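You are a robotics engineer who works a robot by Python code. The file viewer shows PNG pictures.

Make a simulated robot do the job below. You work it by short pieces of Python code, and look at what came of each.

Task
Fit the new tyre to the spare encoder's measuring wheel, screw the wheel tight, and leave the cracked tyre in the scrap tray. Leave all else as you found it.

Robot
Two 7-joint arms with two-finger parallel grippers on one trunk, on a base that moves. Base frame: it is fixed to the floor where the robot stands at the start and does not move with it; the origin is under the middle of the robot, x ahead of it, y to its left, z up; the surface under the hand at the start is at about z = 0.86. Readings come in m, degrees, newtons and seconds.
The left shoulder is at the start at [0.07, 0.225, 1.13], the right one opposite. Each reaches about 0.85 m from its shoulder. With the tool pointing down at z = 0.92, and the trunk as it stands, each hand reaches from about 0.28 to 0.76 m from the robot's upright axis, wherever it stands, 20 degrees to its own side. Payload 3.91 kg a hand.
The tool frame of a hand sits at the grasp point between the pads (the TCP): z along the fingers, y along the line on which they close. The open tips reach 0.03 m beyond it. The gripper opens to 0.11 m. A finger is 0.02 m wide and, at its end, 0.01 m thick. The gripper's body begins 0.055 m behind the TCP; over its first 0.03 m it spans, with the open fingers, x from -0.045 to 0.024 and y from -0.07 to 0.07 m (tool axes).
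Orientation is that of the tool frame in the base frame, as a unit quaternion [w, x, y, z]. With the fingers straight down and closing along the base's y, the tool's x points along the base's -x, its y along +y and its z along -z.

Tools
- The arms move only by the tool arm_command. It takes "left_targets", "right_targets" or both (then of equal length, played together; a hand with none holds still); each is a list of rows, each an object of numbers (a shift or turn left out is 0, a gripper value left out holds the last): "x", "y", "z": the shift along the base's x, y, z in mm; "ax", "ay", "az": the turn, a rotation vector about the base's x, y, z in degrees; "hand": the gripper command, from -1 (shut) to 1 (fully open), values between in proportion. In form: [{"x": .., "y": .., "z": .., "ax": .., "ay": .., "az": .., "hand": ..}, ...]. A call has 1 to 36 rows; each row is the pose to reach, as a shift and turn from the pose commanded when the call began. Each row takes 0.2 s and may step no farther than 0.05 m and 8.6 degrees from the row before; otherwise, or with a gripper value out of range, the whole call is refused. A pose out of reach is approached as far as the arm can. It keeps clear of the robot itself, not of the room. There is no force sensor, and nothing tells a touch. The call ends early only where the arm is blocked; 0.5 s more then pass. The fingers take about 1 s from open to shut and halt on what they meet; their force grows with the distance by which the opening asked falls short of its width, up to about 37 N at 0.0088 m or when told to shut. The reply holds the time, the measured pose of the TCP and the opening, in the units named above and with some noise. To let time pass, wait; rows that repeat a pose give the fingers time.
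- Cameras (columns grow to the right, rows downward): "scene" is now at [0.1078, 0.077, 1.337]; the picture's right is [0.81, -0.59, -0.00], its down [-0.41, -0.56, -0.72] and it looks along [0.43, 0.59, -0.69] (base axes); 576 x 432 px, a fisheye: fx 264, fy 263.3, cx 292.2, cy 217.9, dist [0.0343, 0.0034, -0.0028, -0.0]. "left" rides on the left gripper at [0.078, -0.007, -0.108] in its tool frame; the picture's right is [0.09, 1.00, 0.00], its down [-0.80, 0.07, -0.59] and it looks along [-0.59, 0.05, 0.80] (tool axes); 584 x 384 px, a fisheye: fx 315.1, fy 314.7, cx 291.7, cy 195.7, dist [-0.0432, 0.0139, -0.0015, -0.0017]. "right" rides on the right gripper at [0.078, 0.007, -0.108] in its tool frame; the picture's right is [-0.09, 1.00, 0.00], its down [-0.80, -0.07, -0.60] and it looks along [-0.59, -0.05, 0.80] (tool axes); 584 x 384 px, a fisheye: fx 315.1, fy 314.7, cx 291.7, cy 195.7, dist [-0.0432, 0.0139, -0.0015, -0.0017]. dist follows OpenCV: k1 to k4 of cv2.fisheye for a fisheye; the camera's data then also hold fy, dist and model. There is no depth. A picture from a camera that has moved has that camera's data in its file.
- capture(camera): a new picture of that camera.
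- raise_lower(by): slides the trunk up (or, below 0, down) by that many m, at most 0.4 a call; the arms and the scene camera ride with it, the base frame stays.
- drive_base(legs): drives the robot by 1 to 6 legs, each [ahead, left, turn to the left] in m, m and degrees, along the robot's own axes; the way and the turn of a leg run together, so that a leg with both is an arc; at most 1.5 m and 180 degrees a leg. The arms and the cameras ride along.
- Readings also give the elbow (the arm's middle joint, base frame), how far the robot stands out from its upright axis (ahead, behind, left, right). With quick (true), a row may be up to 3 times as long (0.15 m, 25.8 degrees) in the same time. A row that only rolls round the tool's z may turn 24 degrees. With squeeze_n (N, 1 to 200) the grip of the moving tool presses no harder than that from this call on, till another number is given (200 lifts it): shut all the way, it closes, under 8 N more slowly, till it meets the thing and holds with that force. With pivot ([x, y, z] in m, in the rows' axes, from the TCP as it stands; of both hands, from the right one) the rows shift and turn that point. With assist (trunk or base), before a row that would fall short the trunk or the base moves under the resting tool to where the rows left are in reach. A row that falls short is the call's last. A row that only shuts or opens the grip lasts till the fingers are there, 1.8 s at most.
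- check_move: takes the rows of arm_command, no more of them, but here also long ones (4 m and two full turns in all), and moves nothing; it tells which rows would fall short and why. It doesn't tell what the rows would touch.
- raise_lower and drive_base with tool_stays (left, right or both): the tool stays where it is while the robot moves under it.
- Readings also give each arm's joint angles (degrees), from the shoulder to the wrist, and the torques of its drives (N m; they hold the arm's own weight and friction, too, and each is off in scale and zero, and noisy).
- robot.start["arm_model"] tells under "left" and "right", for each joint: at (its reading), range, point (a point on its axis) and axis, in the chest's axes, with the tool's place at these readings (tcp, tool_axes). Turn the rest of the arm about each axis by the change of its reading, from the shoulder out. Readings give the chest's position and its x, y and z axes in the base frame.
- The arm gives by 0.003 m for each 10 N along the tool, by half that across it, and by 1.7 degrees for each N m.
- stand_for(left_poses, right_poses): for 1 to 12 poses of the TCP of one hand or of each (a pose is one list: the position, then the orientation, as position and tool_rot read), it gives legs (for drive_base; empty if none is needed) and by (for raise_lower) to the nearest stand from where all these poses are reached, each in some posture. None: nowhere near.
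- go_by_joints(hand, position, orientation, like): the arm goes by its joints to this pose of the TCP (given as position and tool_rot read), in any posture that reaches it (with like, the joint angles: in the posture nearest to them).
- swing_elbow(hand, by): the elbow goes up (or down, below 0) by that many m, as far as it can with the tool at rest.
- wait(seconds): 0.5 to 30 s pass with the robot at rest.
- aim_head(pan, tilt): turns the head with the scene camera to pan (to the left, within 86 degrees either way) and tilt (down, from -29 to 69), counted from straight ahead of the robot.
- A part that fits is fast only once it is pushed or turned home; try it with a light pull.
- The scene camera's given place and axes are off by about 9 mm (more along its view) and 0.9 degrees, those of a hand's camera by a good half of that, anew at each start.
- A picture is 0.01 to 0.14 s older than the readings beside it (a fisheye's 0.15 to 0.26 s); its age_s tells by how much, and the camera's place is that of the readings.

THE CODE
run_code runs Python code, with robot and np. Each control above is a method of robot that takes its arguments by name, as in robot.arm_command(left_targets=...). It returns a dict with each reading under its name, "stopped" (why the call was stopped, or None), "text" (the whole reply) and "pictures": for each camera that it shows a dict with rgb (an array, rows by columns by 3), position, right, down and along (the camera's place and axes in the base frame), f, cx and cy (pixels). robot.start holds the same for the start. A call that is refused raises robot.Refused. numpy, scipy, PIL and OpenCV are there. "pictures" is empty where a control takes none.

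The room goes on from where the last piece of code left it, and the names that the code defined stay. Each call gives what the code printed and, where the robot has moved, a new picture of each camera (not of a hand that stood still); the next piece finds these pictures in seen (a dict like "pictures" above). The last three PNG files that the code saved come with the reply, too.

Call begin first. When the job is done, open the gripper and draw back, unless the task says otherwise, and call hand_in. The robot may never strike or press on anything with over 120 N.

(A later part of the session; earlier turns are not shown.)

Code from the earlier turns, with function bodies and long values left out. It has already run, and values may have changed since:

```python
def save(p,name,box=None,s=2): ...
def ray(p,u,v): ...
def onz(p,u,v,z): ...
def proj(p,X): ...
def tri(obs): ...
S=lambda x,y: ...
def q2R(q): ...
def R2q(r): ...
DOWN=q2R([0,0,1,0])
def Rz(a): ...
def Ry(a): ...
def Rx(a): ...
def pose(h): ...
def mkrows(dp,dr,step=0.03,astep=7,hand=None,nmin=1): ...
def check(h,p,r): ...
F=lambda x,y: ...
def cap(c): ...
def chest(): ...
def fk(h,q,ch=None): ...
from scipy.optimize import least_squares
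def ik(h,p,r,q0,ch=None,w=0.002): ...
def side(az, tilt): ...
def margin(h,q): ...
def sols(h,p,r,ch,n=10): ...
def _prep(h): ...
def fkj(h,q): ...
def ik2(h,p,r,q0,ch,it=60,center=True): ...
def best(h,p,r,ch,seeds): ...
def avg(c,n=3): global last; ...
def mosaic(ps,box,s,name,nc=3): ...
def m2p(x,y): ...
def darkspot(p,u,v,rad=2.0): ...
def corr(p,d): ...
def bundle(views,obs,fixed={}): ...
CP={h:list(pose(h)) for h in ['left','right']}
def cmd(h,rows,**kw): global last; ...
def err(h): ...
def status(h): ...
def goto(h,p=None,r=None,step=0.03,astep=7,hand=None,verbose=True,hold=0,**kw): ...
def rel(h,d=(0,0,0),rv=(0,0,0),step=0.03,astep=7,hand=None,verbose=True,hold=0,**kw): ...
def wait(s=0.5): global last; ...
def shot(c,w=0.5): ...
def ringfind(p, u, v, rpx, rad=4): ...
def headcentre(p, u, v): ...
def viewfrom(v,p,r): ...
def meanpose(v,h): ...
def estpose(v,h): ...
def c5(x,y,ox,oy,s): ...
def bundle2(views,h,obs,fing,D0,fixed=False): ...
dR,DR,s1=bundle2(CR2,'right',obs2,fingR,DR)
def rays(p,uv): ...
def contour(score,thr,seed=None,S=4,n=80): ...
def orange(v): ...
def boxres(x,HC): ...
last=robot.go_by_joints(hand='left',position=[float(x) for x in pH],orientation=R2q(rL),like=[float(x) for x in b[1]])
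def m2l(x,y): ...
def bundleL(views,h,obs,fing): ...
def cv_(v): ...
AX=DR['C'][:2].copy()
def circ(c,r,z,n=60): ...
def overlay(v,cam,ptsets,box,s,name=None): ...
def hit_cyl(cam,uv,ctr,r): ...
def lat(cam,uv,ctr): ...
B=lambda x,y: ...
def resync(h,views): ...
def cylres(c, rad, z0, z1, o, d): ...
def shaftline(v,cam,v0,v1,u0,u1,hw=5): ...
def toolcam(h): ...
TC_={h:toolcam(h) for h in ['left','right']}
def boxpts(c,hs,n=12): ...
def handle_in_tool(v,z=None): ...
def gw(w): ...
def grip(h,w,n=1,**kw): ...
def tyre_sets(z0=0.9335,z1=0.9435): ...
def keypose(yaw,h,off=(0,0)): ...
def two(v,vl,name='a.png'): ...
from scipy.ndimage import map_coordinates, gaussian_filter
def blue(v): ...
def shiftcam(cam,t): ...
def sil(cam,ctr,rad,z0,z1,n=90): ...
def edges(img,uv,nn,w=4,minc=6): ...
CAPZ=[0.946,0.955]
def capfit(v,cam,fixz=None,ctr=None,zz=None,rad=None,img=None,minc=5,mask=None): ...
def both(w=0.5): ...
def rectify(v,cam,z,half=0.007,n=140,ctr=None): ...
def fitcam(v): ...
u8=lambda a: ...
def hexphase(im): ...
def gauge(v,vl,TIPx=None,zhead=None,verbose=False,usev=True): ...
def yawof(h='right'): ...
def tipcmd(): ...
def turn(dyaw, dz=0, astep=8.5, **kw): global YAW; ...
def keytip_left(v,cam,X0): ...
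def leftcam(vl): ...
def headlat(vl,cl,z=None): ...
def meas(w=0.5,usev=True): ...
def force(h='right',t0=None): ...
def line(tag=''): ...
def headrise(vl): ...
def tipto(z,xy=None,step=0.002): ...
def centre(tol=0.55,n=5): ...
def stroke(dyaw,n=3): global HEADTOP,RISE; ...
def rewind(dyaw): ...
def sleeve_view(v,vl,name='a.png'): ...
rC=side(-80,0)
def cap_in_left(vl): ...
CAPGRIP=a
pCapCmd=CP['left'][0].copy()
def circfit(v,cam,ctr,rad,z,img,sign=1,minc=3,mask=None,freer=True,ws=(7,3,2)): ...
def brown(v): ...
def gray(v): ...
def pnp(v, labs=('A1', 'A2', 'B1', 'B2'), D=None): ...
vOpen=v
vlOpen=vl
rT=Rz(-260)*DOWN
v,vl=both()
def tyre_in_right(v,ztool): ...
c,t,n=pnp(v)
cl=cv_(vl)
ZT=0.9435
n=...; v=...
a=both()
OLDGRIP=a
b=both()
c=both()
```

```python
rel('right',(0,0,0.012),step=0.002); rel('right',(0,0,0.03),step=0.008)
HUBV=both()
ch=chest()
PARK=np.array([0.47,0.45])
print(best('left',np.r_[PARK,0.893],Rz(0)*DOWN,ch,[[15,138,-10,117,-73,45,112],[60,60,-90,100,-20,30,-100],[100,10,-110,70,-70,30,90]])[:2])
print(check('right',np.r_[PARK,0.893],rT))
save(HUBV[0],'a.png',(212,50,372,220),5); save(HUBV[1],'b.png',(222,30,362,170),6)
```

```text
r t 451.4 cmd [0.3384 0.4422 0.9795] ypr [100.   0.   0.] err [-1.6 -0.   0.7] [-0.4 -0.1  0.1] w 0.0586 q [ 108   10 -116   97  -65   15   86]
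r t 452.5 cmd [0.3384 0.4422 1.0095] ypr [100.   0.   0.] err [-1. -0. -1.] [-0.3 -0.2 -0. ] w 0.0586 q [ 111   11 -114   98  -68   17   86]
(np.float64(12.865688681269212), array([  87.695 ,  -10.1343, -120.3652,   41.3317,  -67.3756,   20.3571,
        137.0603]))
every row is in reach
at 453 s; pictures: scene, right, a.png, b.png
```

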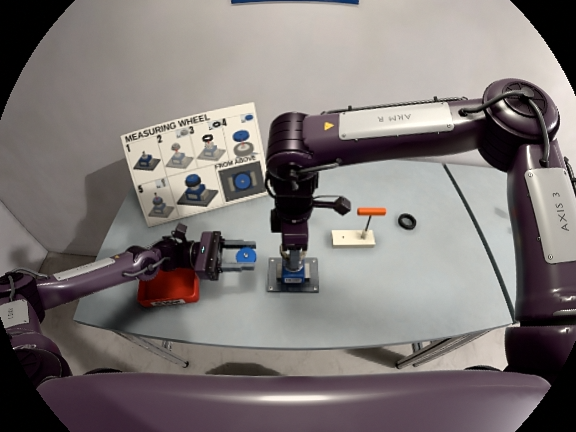

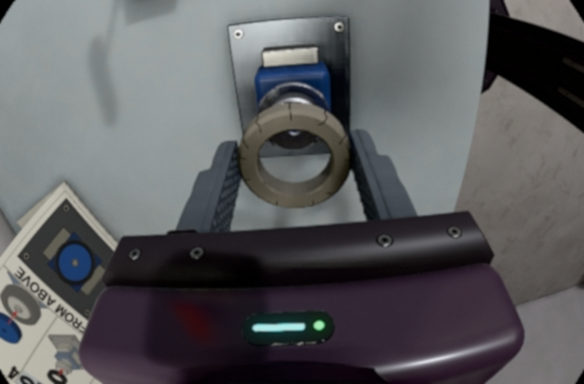

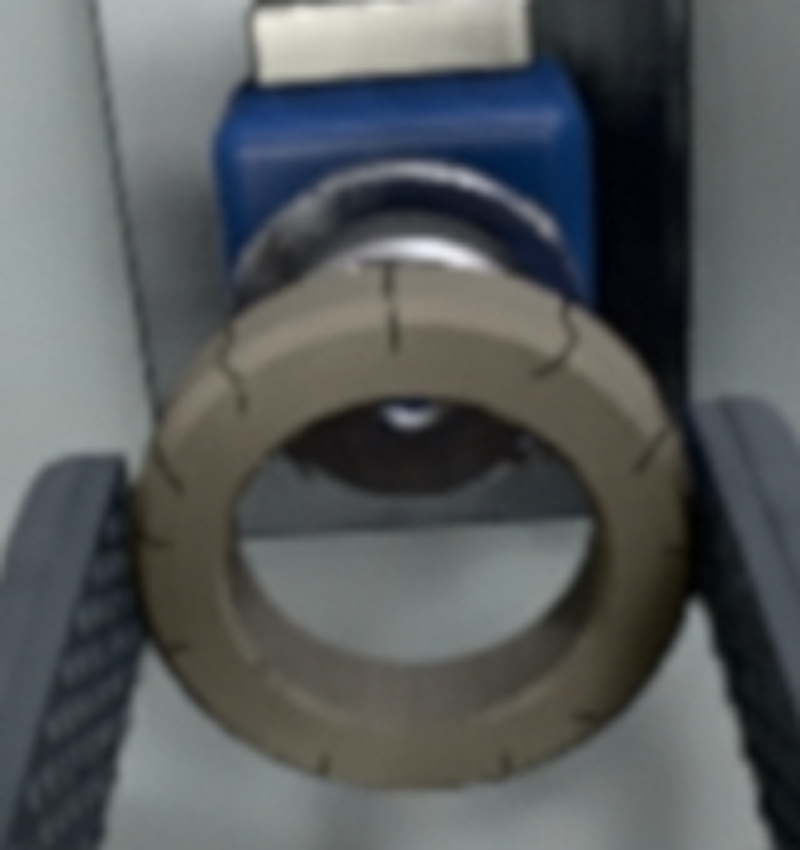

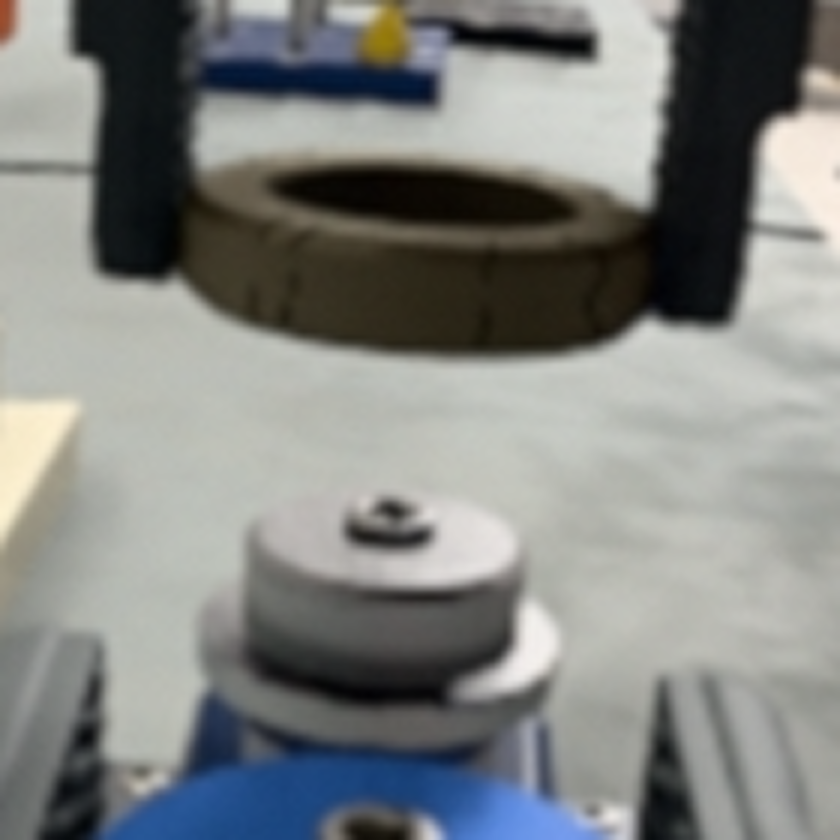

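```python
PARK=np.array([0.465,0.475])
goto('right',np.r_[PARK,1.01],rT,step=0.025)
goto('right',np.r_[PARK,0.91],rT,step=0.02)
goto('right',np.r_[PARK,0.898],rT,step=0.004); wait(); TQ0=np.array(last['right_joint torques'])
for z in np.arange(0.896,0.886,-0.0015):
    goto('right',np.r_[PARK,z],rT); wait(); f=force(); print(f)
    if f[2]<-2.5: break
v,vl=both()
```

```text
r t 454.8 cmd [0.465 0.475 1.01 ] ypr [100.   0.   0.] err [-0.8 -0.4 -1. ] [-0.4 -0.1 -0. ] w 0.0586 q [ 107   -5 -124   59  -68   32   64]
r t 456.5 cmd [0.465 0.475 0.91 ] ypr [100.   0.   0.] err [-1.4  0.6 -1.7] [-0.4 -0.1 -0. ] w 0.0586 q [  95   -7 -127   52  -61   26   64]
r t 458.0 cmd [0.465 0.475 0.898] ypr [100.   0.   0.] err [-0.9 -1.  -0.6] [-0.4 -0.1 -0. ] w 0.0586 q [  92   -7 -125   50  -63   23   62]
r t 459.1 cmd [0.465 0.475 0.896] ypr [100.   0.   0.] err [-1.4 -0.2 -0.2] [-0.4 -0.1 -0. ] w 0.0586 q [  92   -7 -125   50  -63   23   62]
[-0.0822  0.0593  0.0239  0.0029]
r t 460.1 cmd [0.465  0.475  0.8945] ypr [100.   0.   0.] err [-1.3 -1.1 -0.6] [-0.4 -0.1 -0. ] w 0.0586 q [  92   -7 -125   50  -63   23   62]
[ 0.0422 -0.0527 -0.0626 -0.0042]
r t 461.2 cmd [0.465 0.475 0.893] ypr [100.   0.   0.] err [-1.3  1.2 -0.2] [-0.4 -0.1 -0. ] w 0.0586 q [  92   -7 -125   50  -62   23   62]
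[-0.02   -0.0879  0.4487  0.0221]
r t 462.2 cmd [0.465  0.475  0.8915] ypr [100.   0.   0.] err [-1.7 -0.1 -0.1] [-0.4 -0.1 -0. ] w 0.0586 q [  92   -8 -126   50  -62   23   62]
[-0.0589  0.3099 -0.7087  0.0492]
r t 463.2 cmd [0.465 0.475 0.89 ] ypr [100.   0.   0.] err [-1.6  0.   1.4] [-0.2 -0.3 -0. ] w 0.0586 q [  92   -8 -126   49  -62   23   62]
[ 1.3972 -0.0652 -4.571  -0.0101]
at 464 s; pictures: scene, right
```

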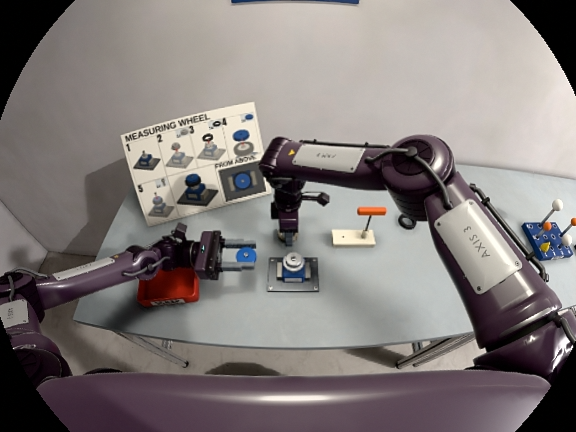

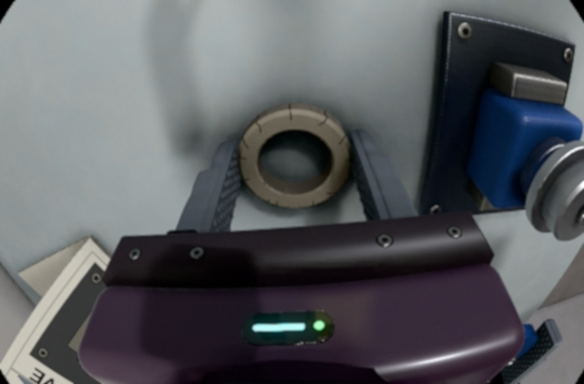

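```python
goto('right',np.r_[PARK,0.8912],rT)
grip('right',0.085)
goto('right',np.r_[PARK,0.96],rT,step=0.02); PARKV=shot('right')
goto('right',np.r_[PARK,1.07],rT,step=0.04,hand=1.0)
NT=np.array([0.5680,0.1148])
goto('right',[0.52,0.28,1.07],rT,step=0.035)
goto('right',np.r_[NT,1.05],rT,step=0.035)
goto('right',np.r_[NT,0.93],rT,step=0.03)
goto('right',np.r_[NT,0.900],rT,step=0.01)
v=shot('right'); save(v,'a.png',(182,80,412,230),5)
```

```text
r t 464.4 cmd [0.465  0.475  0.8912] ypr [100.   0.   0.] err [-1.5  0.   0.2] [-0.2 -0.3 -0. ] w 0.0586 q [  92   -8 -126   49  -62   23   62]
r t 466.6 cmd [0.465 0.475 0.96 ] ypr [100.   0.   0.] err [-1.4 -1.4  0.6] [-0.3 -0.2 -0. ] w 0.0849 q [  99   -4 -121   56  -68   25   62]
r t 468.3 cmd [0.465 0.475 1.07 ] ypr [100.   0.   0.] err [-0.1 -3.5  2.4] [-0.4 -0.1  0.1] w 0.1097 q [ 113   -4 -121   59  -74   36   61]
r t 470.1 cmd [0.52 0.28 1.07] ypr [100.   0.   0.] err [-3.4 -0.4  0.5] [-0.2 -0.   0.1] w 0.1097 q [ 118   21 -130   71  -71   33   46]
r t 472.4 cmd [0.568  0.1148 1.05  ] ypr [100.   0.   0.] err [-1.7 -1.8  0.6] [-0.2 -0.  -0. ] w 0.1097 q [ 114   29 -141   56  -69   38   23]
r t 473.8 cmd [0.568  0.1148 0.93  ] ypr [100.   0.   0.] err [-1.1 -0.8 -0.3] [-0.2 -0.  -0. ] w 0.1097 q [  95   30 -127   48  -66   26   20]
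r t 475.0 cmd [0.568  0.1148 0.9   ] ypr [100.   0.   0.] err [-0.8 -1.  -2.6] [-0.2  0.1 -0. ] w 0.1097 q [  90   29 -124   43  -65   24   18]
at 475 s; pictures: scene, right, left, a.png
```

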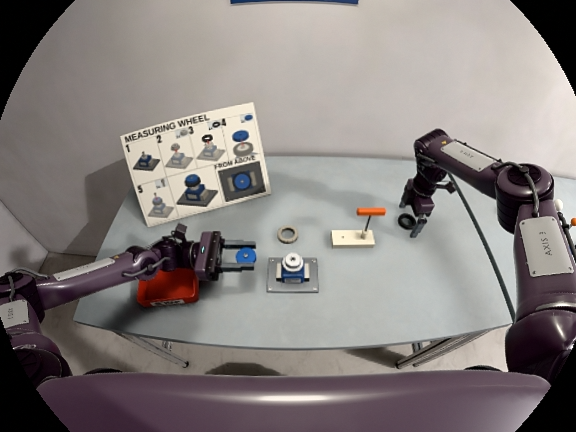

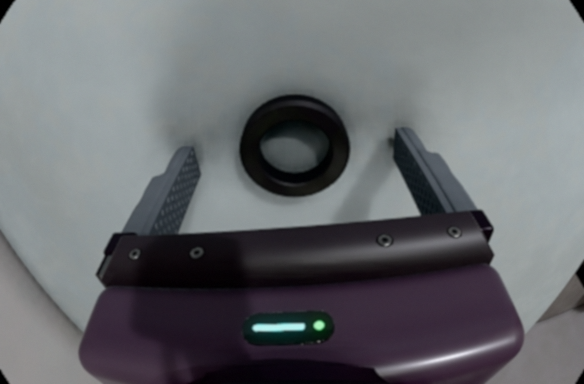

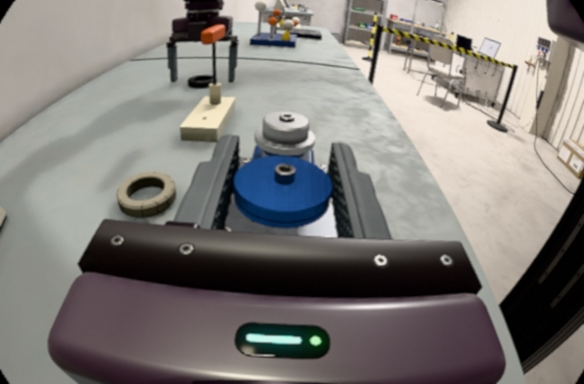

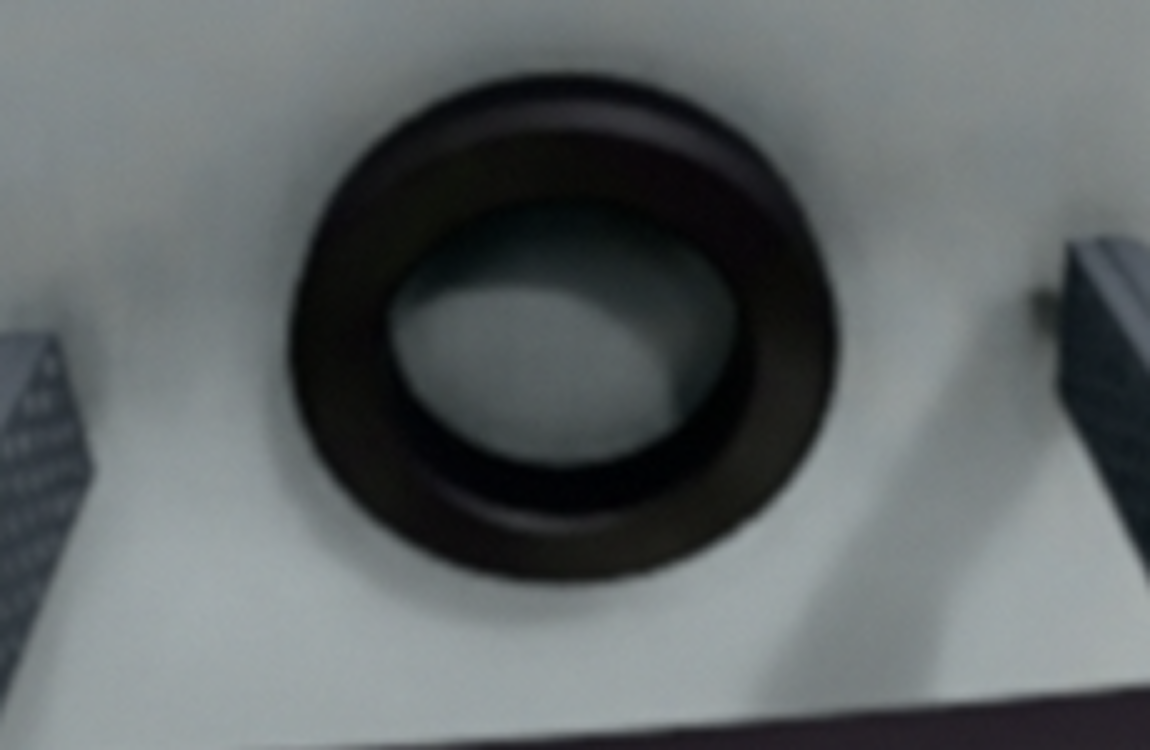

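```python
def ringsil(v,img,x0,minc=4,fixz=None,mask=None,cam=None,rad=0.0293,hh=0.0095):
    # outline of a ring whose axis is the frame's z; returns centre (mm)
    cam=TC_['right'] if cam is None else cam
    t,_,q=capfit(v,cam,ctr=x0[:2],zz=[x0[2]-hh/2,x0[2]+hh/2],rad=rad,img=img,minc=minc,fixz=fixz,mask=mask)
    return (np.array(x0)-t)*1e3,round(float(q),2)
nofing=lambda uv:np.abs(uv[:,0]-294)<46
print('old in hand',ringsil(HUBV[0],brown(HUBV[0]),[0,0,0.0245],minc=2),ringsil(OLDGRIP[0],brown(OLDGRIP[0]),[0,0,0.0245],minc=2,fixz=0))
print(ringsil(v,-gray(v),[0,0,0.032]),ringsil(v,-gray(v),[0,0,0.032],fixz=0))
x,_=ringsil(v,-gray(v),[0,0,0.032],fixz=0)
rel('right',rT.apply([x[0]*0.7e-3,x[1]*0.7e-3,0.0065]),step=0.003)
for i in range(4):
    v=shot('right'); x,q=ringsil(v,-gray(v),[0,0,0.0255],fixz=0); print(x,ringsil(v,-gray(v),[0,0,0.0255]))
    if abs(x[1])<0.6 and abs(x[0])<0.9: break
    rel('right',rT.apply([x[0]*0.6e-3,x[1]*0.6e-3,0]),verbose=False)
grip('right',0.064); grip('right',0.055); grip('right',0.0); status('right'); a=shot('right')
rel('right',(0,0,0.03),step=0.006); b=shot('right')
print(ringsil(b,-gray(b),[0,0,0.0255],mask=nofing),ringsil(b,-gray(b),[0,0,0.0255],fixz=0,mask=nofing))
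mosaic([a,b,HUBV[0]],(227,85,367,215),3.5,'a.png')
```

```text
old in hand (array([-1.0575,  0.1449, 23.8264]), 0.37) (array([-1.1587, -0.0632, 24.4988]), 0.31)
(array([ 0.0373,  0.1934, 32.2648]), 0.06) (array([ 0.1654,  0.203 , 32.0025]), 0.09)
r t 476.6 cmd [0.5679 0.1147 0.8935] ypr [100.   0.   0.] err [-1.1 -0.2 -1.6] [-0.2 -0.   0.1] w 0.1097 q [  89   29 -124   42  -65   24   18]
[ 0.2356  0.1037 26.0444] (array([ 0.2268,  0.1032, 26.0616]), 0.07)
r t 479.8 cmd [0.5679 0.1147 0.8935] ypr [100.   0.   0.] err [-0.7 -1.5 -0.4] [-0.3  0.1  0.1] w 0.0589 q [  89   28 -124   41  -65   24   18]
r t 481.7 cmd [0.5679 0.1147 0.9235] ypr [100.   0.   0.] err [ 0.2 -0.2 -1.6] [-0.3  0.2 -0. ] w 0.0589 q [  93   30 -123   45  -68   24   18]
(array([-0.0347, -0.0131, 26.4646]), 0.05) (array([ 0.3804,  0.1525, 25.503 ]), 0.29)
at 482 s; pictures: scene, right, a.png
```

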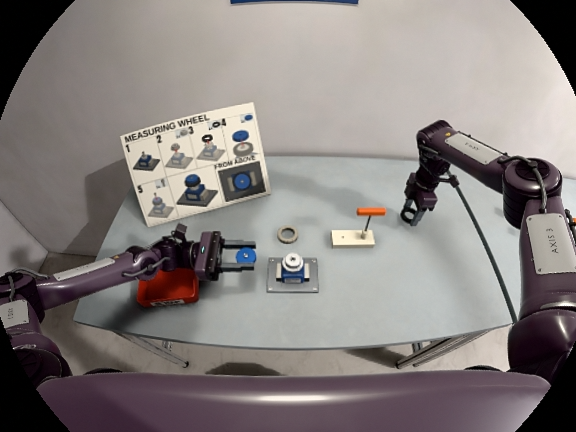

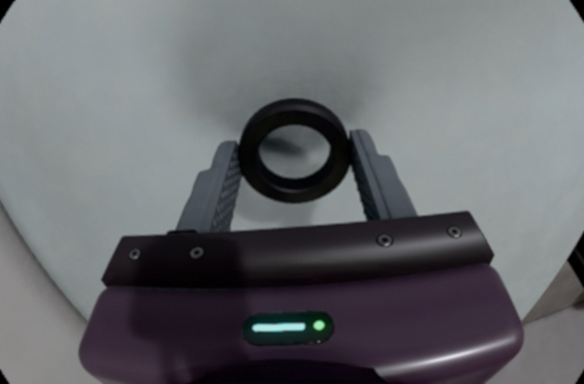

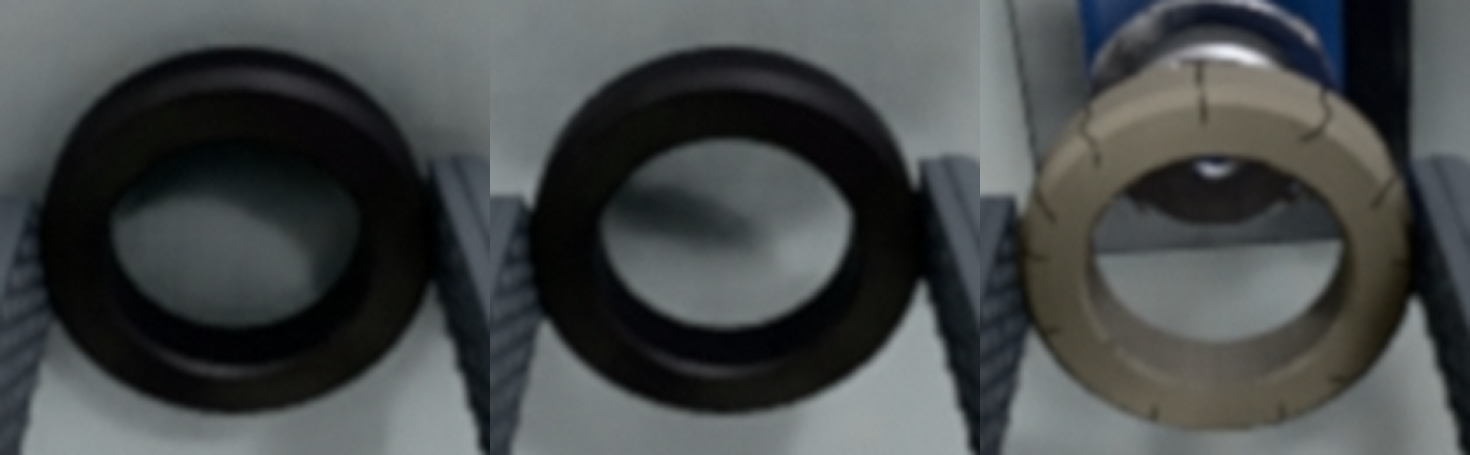

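```python
TYC=np.array([0.0001,0.0,0.0262])
AX2=np.array([0.3391,0.4436])
goto('right',np.r_[NT,1.07],rT,step=0.03)
goto('right',[0.45,0.29,1.08],rT,step=0.03)
goto('right',np.r_[AX2+[0,0],1.04],rT,step=0.03)
goto('right',np.r_[AX2+[-0.0003,-0.0005],0.984],rT,step=0.01)
v,vl=both()
save(v,'a.png',(222,80,372,220),6); save(vl,'b.png',(232,60,342,170),7)
```

```text
r t 484.2 cmd [0.568  0.1148 1.07  ] ypr [100.   0.   0.] err [-1.4 -1.7  1.9] [-0.3  0.1  0.1] w 0.0589 q [ 111   30 -128   49  -82   31   14]
r t 486.9 cmd [0.45 0.29 1.08] ypr [100.   0.   0.] err [-1.4 -0.6  0.3] [-0.3  0.2 -0. ] w 0.0589 q [ 121   29 -122   90  -74   27   56]
r t 488.8 cmd [0.3391 0.4436 1.04  ] ypr [100.   0.   0.] err [-1.4 -1.7  0.2] [-0.3  0.2  0.1] w 0.0589 q [ 114   12 -111   98  -71   21   85]
r t 490.5 cmd [0.3388 0.4431 0.984 ] ypr [100.   0.   0.] err [-1.8 -0.3 -0.3] [-0.4  0.2  0.1] w 0.0589 q [ 107   10 -114   97  -68   15   85]
at 491 s; pictures: scene, right, left, a.png, b.png
```

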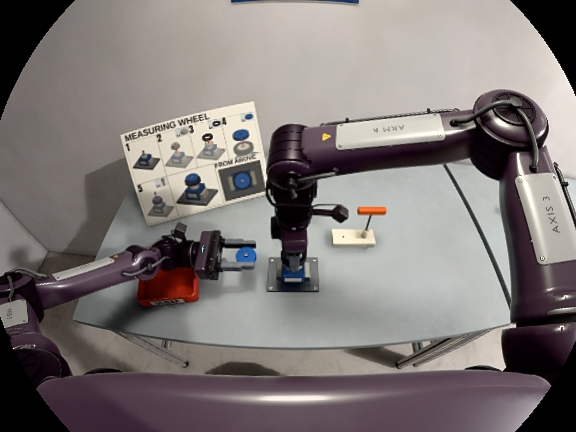

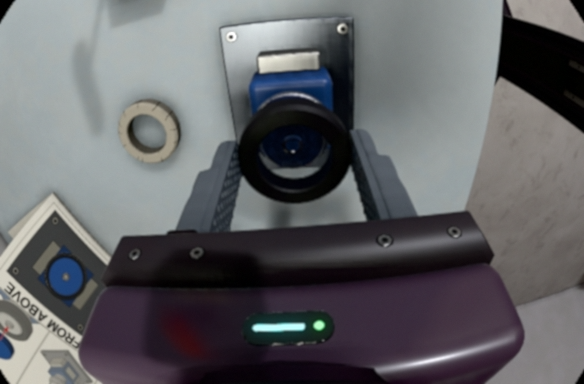

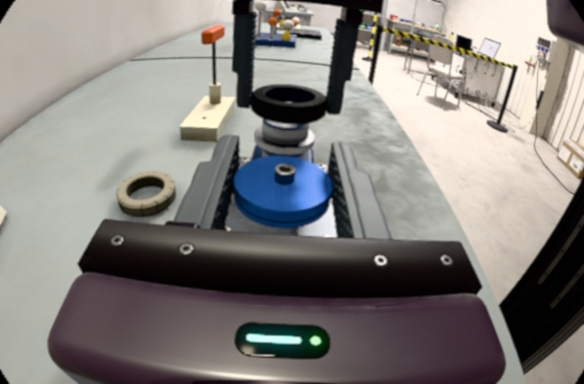

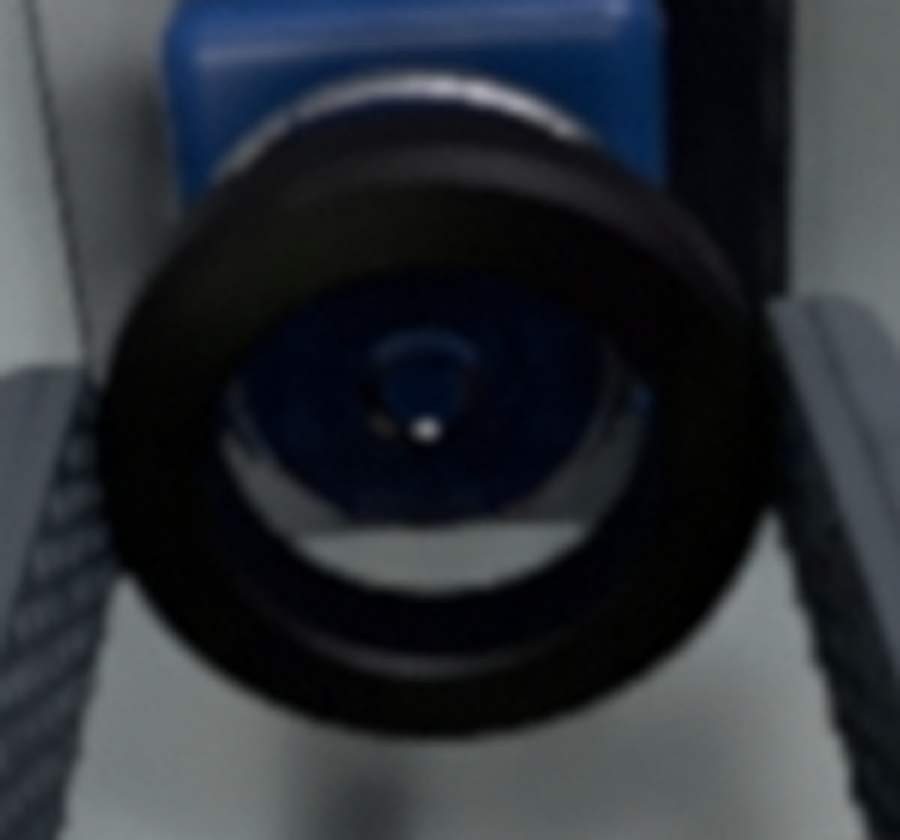

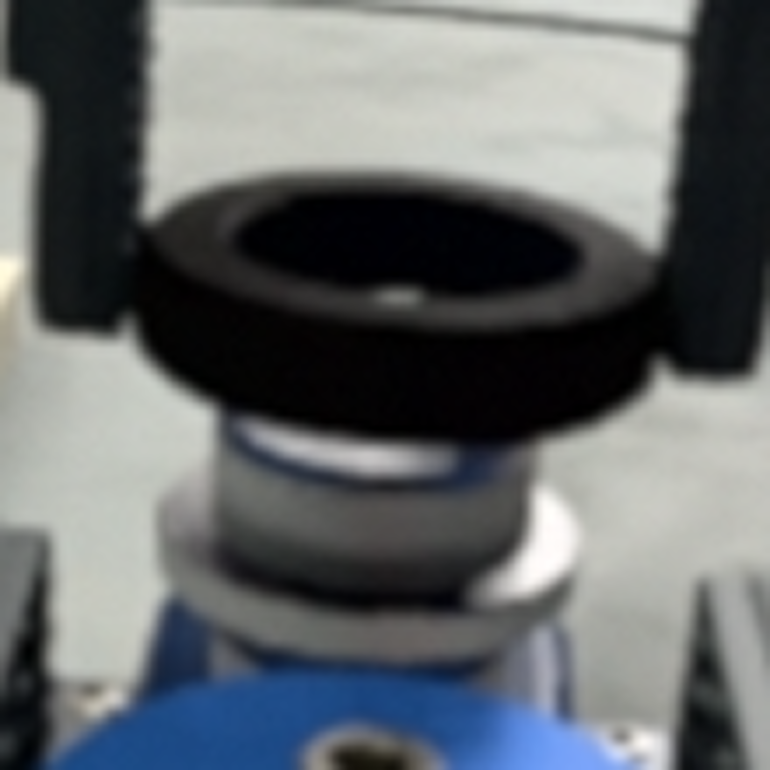

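```python
SEAT=np.array([AX2[0],AX2[1],0.9367])
# left camera reference: old tyre seated (left hand has not moved since)
cl0=cv_(vlOpen)
t0,_,q=capfit(vlOpen,cl0,ctr=SEAT[:2],zz=[SEAT[2]-0.00475,SEAT[2]+0.00475],rad=0.0293,img=-gray(vlOpen),minc=4,fixz=0,mask=lambda uv:(uv[:,1]<138))
print(t0*1e3,q); CLREF=shiftcam(cl0,t0)
overlay(vlOpen,CLREF,[circ(SEAT,.0293,SEAT[2]-.00475),circ(SEAT,.0293,SEAT[2]+.00475),circ(SEAT,.0055,.946,16)],(232,90,342,170),7,'b.png')
def screws(v,c):
    ob=[]
    for l in ('A2','B2','A1','B1'):
        uv=proj(c,DR[l])[0]
        if not(5<uv[0]<578 and 4<uv[1]<120): continue
        uv2,sc=ringfind(v,*uv,3.0,3.5)
        if sc>10: ob.append((l,np.array(darkspot(v,*uv2,1.0))))
    return ob
def tyregauge(v,vl,C=TYC):
    p,r=estpose(v,'right'); c=cv_(v); ob=screws(v,c); ctr=p+r.apply(C)
    t,(P3,m,nn),q=capfit(vl,CLREF,ctr=ctr[:2],zz=[ctr[2]-0.00475,ctr[2]+0.00475],rad=0.0293,img=-gray(vl),minc=8,fixz=0,mask=lambda uv:np.abs(uv[:,0]-uv[:,0].mean())<33)
    def res(x):
        a=np.concatenate([(proj(shiftcam(c,x*1e-3),DR[l])[0]-uv)/0.25 for l,uv in ob])
        b=np.sum((proj(CLREF,P3+x*1e-3)-m)*nn,1)/np.sqrt(len(m))*3/0.25
        return np.r_[a,b,x/1.0]
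    s=least_squares(res,np.zeros(3),loss='soft_l1')
    return (ctr+s.x*1e-3-SEAT)*1e3,s.x,len(ob),q
print('old, seated',tyregauge(*OLDGRIP,C=np.array([-0.0011,0,0.0243])))
print('now',tyregauge(v,vl))
c,t,n=pnp(OLDGRIP[0]); print(circfit(OLDGRIP[0],c,AX,0.003,0.946,gray(OLDGRIP[0]),-1,ws=(3,2,2)),circfit(OLDGRIP[0],c,AX,0.019,0.9427,brown(OLDGRIP[0]),-1))
```

```text
[-0.4168  8.3227 -0.0005] 0.1881352851609348
old, seated (array([-0.7892, -0.0646, -0.2061]), array([0.5143, 0.3036, 0.2576]), 2, np.float64(0.11176870747372675))
now (array([-0.8344, -0.4051, 21.4864]), array([-0.0497,  0.2359,  0.0249]), 2, np.float64(0.08142485212045494))
(array([338.5619, 442.6492,   3.3185]), 120, 0.15) (array([337.6875, 442.8972,  18.845 ]), 112, 0.19)
at 491 s; pictures: b.png
```

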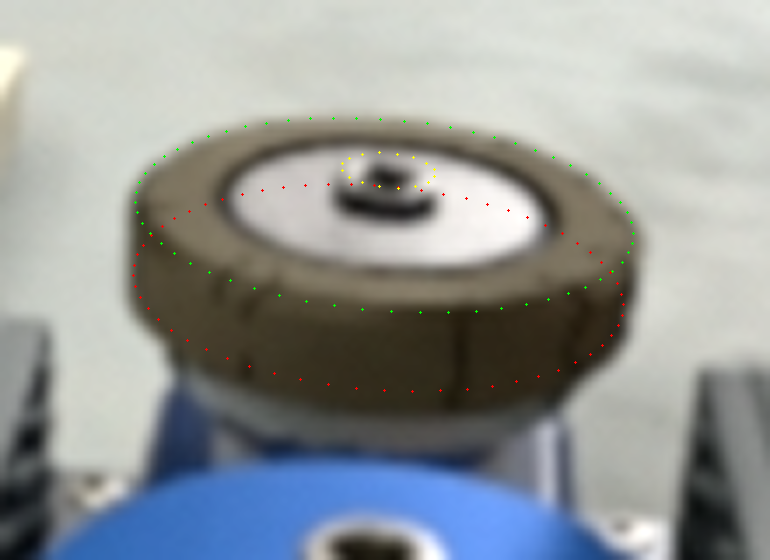

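```python
x,n,q=circfit(vlOpen,cl0,AX,0.0175,0.9427,gray(vlOpen),1,ws=(3,2,2)); print(x,n,q)
CLREF=shiftcam(cl0,np.r_[AX2-x[:2]*1e-3,0]); 
print('old',tyregauge(*OLDGRIP,C=np.array([-0.0011,0,0.0243])),'now',tyregauge(v,vl))
rel('right',(0.0006,0.0002,-0.0065),step=0.002)
for i in range(4):
    v,vl=both(); X=tyregauge(v,vl)[0]; print(X)
    if np.hypot(*X[:2])<0.6 or i==3: break
    rel('right',(-X[0]*0.6e-3,-X[1]*0.6e-3,0),verbose=False)
TQ0=np.array(last['right_joint torques'])
overlay(v,pnp(v)[0],[circ(AX2,.0055,.946,16),circ(AX2,.0182,.9427)],(222,80,372,220),6,'a.png'); save(vl,'b.png',(232,60,342,170),7)
```

```text
[338.9593 437.718   17.7986] 120 0.07
old (array([-0.7954, -0.1868,  0.6496]), array([0.5081, 0.1814, 1.1133]), 2, np.float64(0.11254305643931037)) now (array([-0.8465, -0.49  , 22.1656]), array([-0.0617,  0.151 ,  0.7041]), 2, np.float64(0.08152689562930385))
r t 492.1 cmd [0.3394 0.4433 0.9775] ypr [100.   0.   0.] err [-0.7 -1.  -0.3] [-0.4  0.2  0.1] w 0.0589 q [ 107   10 -115   96  -67   14   84]
[ 0.7772 -0.2223 15.1677]
[ 0.0115 -0.2676 15.4578]
at 493 s; pictures: scene, right, a.png, b.png
```

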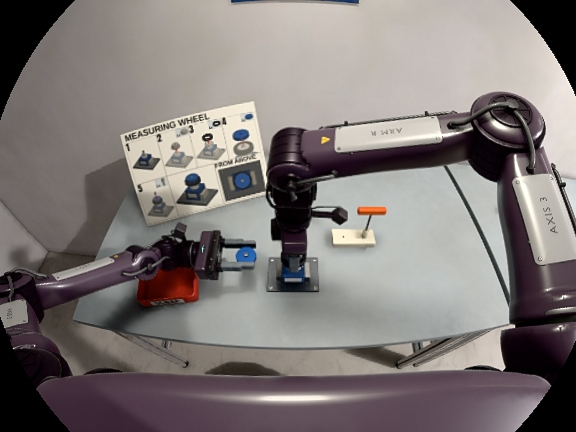

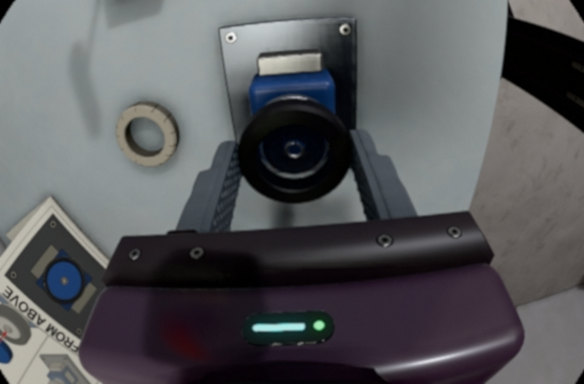

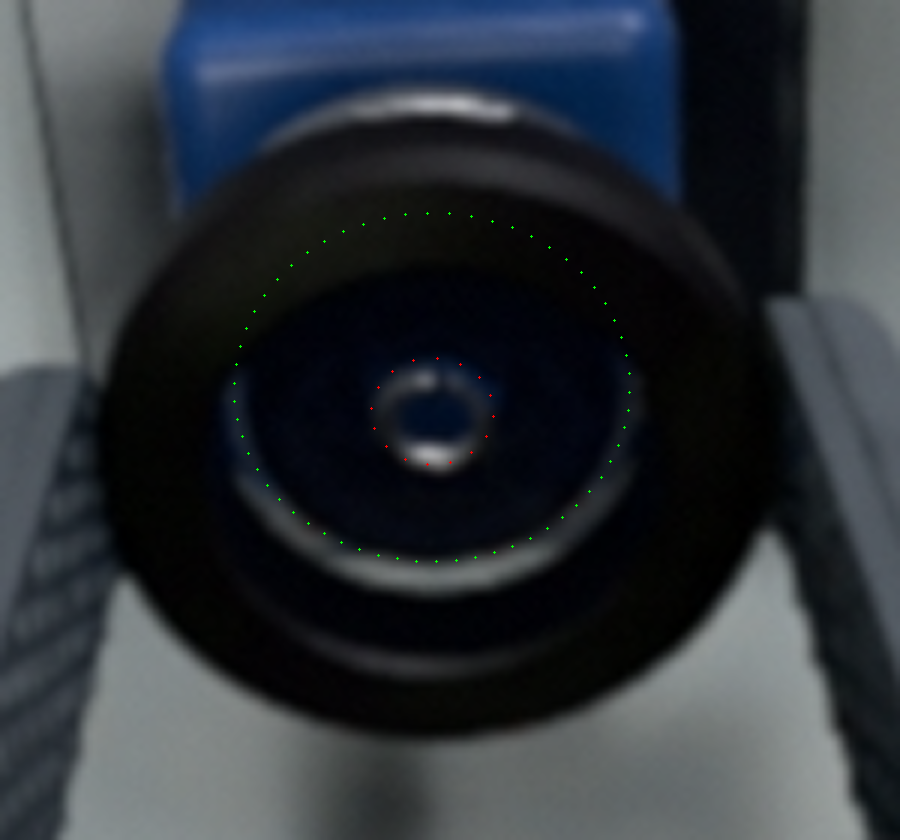

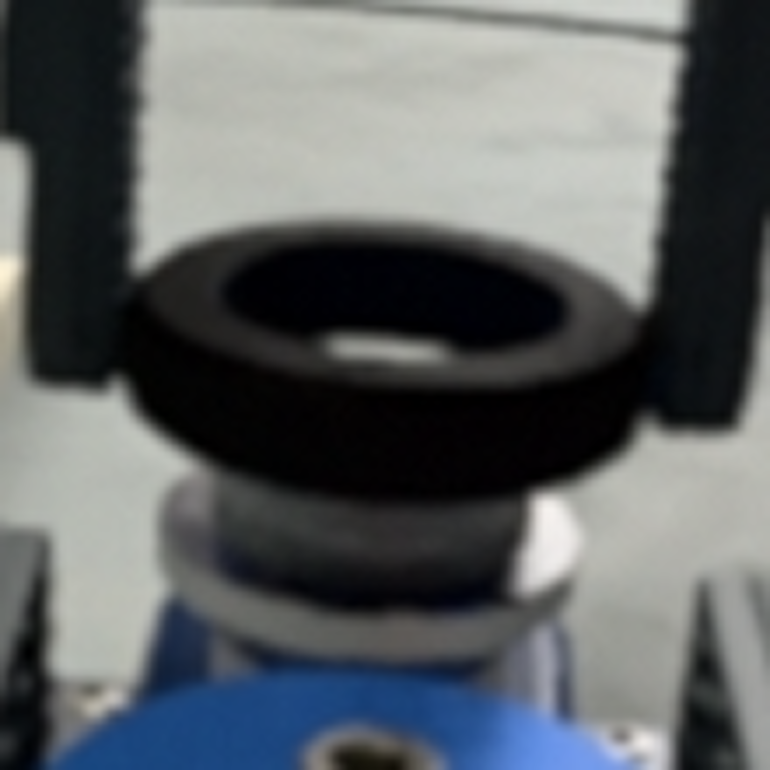

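```python
fs=[]
for z in [0.974,0.972,0.970,0.967,0.9645,0.963,0.9615,0.960]:
    rel('right',(0,0,z-CP['right'][0][2]),step=0.001,verbose=False)
    v,vl=both(); f=force(); X=tyregauge(v,vl)[0]; print(z,X.round(2),f.round(1),err('right')[0].round(1)); fs.append((v,vl))
    if f[2]<-6: break
mosaic([fs[-1][0],OLDGRIP[0]],(227,85,367,215),5,'a.png',2); mosaic([fs[-1][1],OLDGRIP[1]],(237,80,337,170),7,'b.png',2)
```

```text
0.974 [ 0.43 -0.77 11.48] [ 0.2 -0.9 -0.  -0.1] [ 0.2 -0.4 -0.9]
0.972 [-0.06 -1.06  9.86] [ 0.  -0.   0.2  0. ] [-0.3 -0.5  0. ]
0.97 [ 0.28 -0.76  7.89] [ 0.  -0.2  0.1 -0. ] [-0.3 -0.8  0.8]
0.967 [ 0.06 -0.66  4.25] [-0.2 -0.1  0.1  0. ] [ 0.5 -1.1 -1.2]
0.9645 [-0.49 -0.57  1.76] [-0.1 -0.1  0.2  0. ] [-2.5 -0.3  0.8]
0.963 [-0.22 -0.6   0.81] [-0.1  0.  -0.4  0. ] [-1.2 -1.1  0.6]
0.9615 [ 0.31 -0.13 -1.35] [ 0.5  0.5 -4.5  0. ] [-1.2 -1.1  2.1]
0.96 [ 0.45 -0.15 -1.42] [ 0.7  0.7 -7.1  0. ] [-1.2 -1.1  3.6]
at 504 s; pictures: scene, right, a.png, b.png
```

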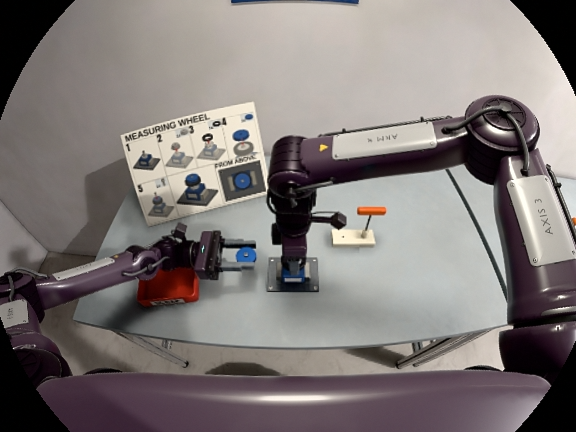

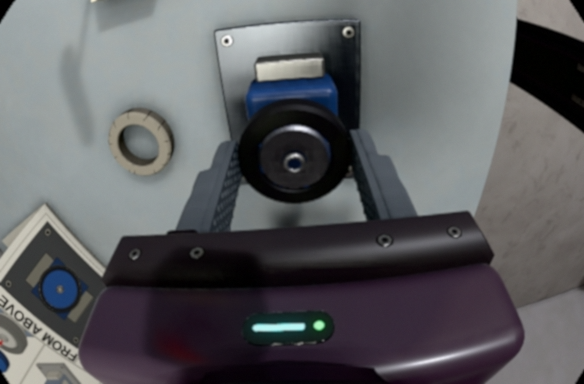

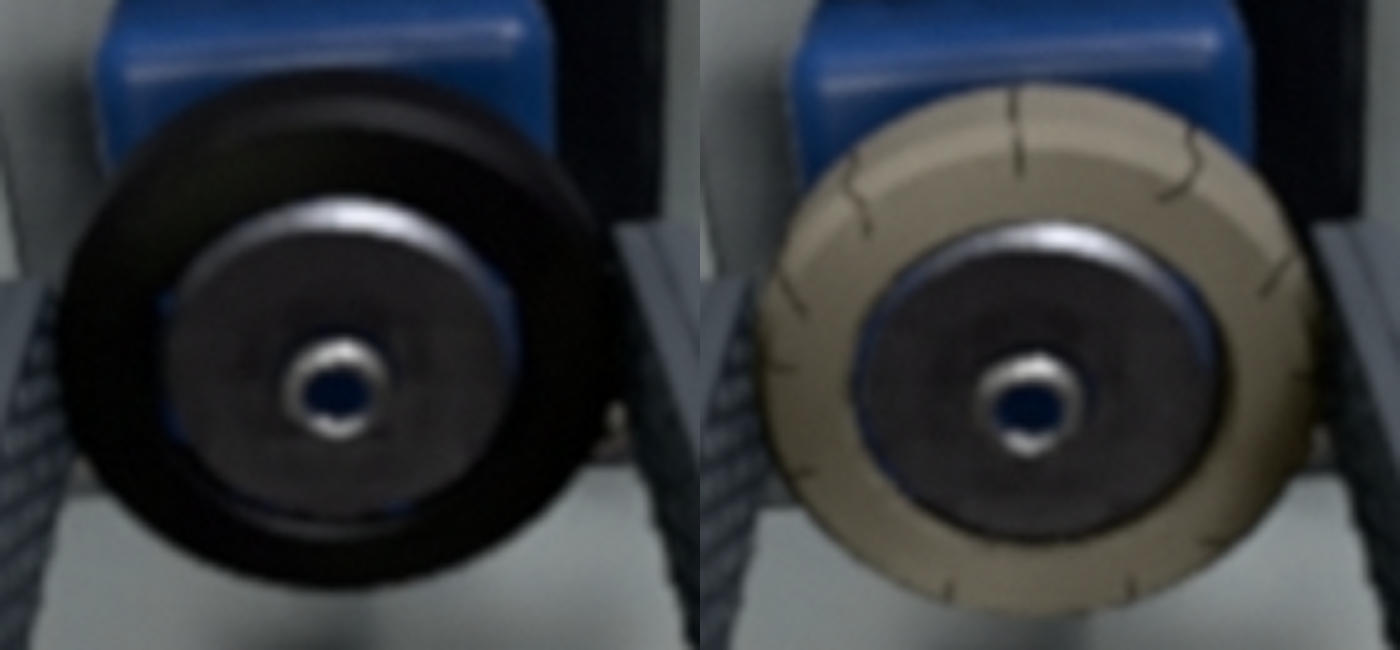

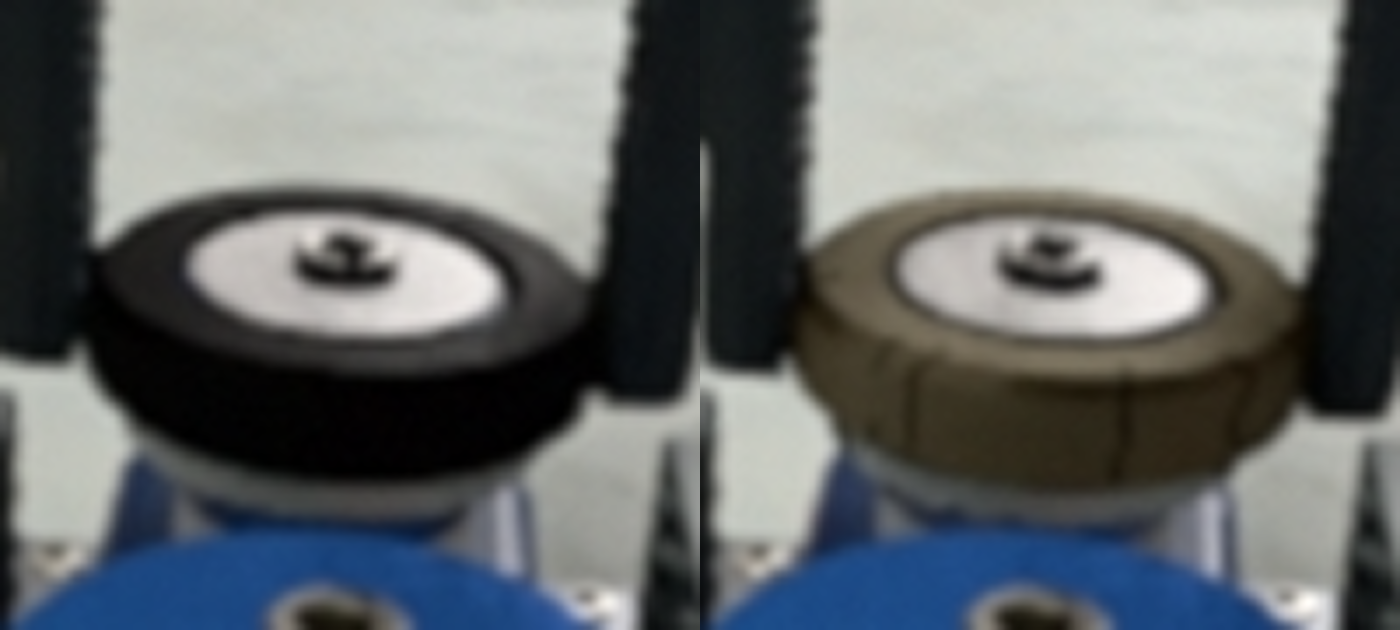

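```python
rel('right',(0,0,0.0027),verbose=False)
grip('right',0.07); grip('right',0.11)
rel('right',(0,0,0.05),step=0.015); NEWV=both()
goto('right',[0.343,0.40,1.05],rT,step=0.02)
goto('left',CP['left'][0]+[0,0,0.028],rC,step=0.008)
goto('left',pCapCmd+[0,0,0.031],rC,step=0.012)
goto('left',pCapCmd+[0,0,0.016],rC,step=0.003)
v,vl=both()
def capgauge(v,lift):
    c,t,n=pnp(v); z=CAPZ[1]+lift
    x,k,q=circfit(v,c,AX,0.0234,z,blue(v),1,minc=4,freer=False,mask=lambda uv,U:U[:,1]>-0.3)
    return x[:2],t,n,q
print('at grip',capgauge(CAPGRIP[0],0)); print('now',capgauge(v,0.016))
mosaic([CAPGRIP[0],v],(212,90,372,230),4.5,'a.png',2); mosaic([CAPGRIP[1],vl],(212,130,352,240),5,'b.png',2)
save(NEWV[1],'c.png',(237,80,337,170),6)
```

```text
r t 507.0 cmd [0.3389 0.4434 1.0127] ypr [100.   0.   0.] err [-0.4 -0.3  1.8] [-0.3 -0.2  0.1] w 0.1098 q [ 110   11 -112   98  -70   17   85]
r t 508.4 cmd [0.343 0.4   1.05 ] ypr [100.   0.   0.] err [-0.2  0.3 -0.8] [-0.3 -0.2  0.1] w 0.1098 q [ 117   19 -113  104  -71   21   83]
l t 509.5 cmd [0.3181 0.5603 0.9871] ypr [100.  90.   0.] err [ 1.1 -0.1  0.1] [-0.1  0.2 -0. ] w 0.0471 q [  51   63  -88   96   -1   56 -128]
l t 512.0 cmd [0.3372 0.452  0.9871] ypr [100.  90.   0.] err [ 0.5 -0.9  0.1] [-0.   0.1  0.2] w 0.0471 q [  51   51  -87   98   -2   42 -128]
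l t 513.5 cmd [0.3372 0.452  0.9721] ypr [100.  90.   0.] err [-0.8 -1.3  0.1] [-0.1  0.2 -0.1] w 0.0471 q [  50   49  -88   96   -1   43 -129]
at grip (array([339.7805, 442.3751]), array([-0.4145,  0.4558, -0.256 ]), 2, 0.15)
now (array([339.1005, 441.2928]), array([ 0.0618, -0.108 , -0.2583]), 2, 0.24)
at 514 s; pictures: scene, right, left, a.png, b.png, c.png
```

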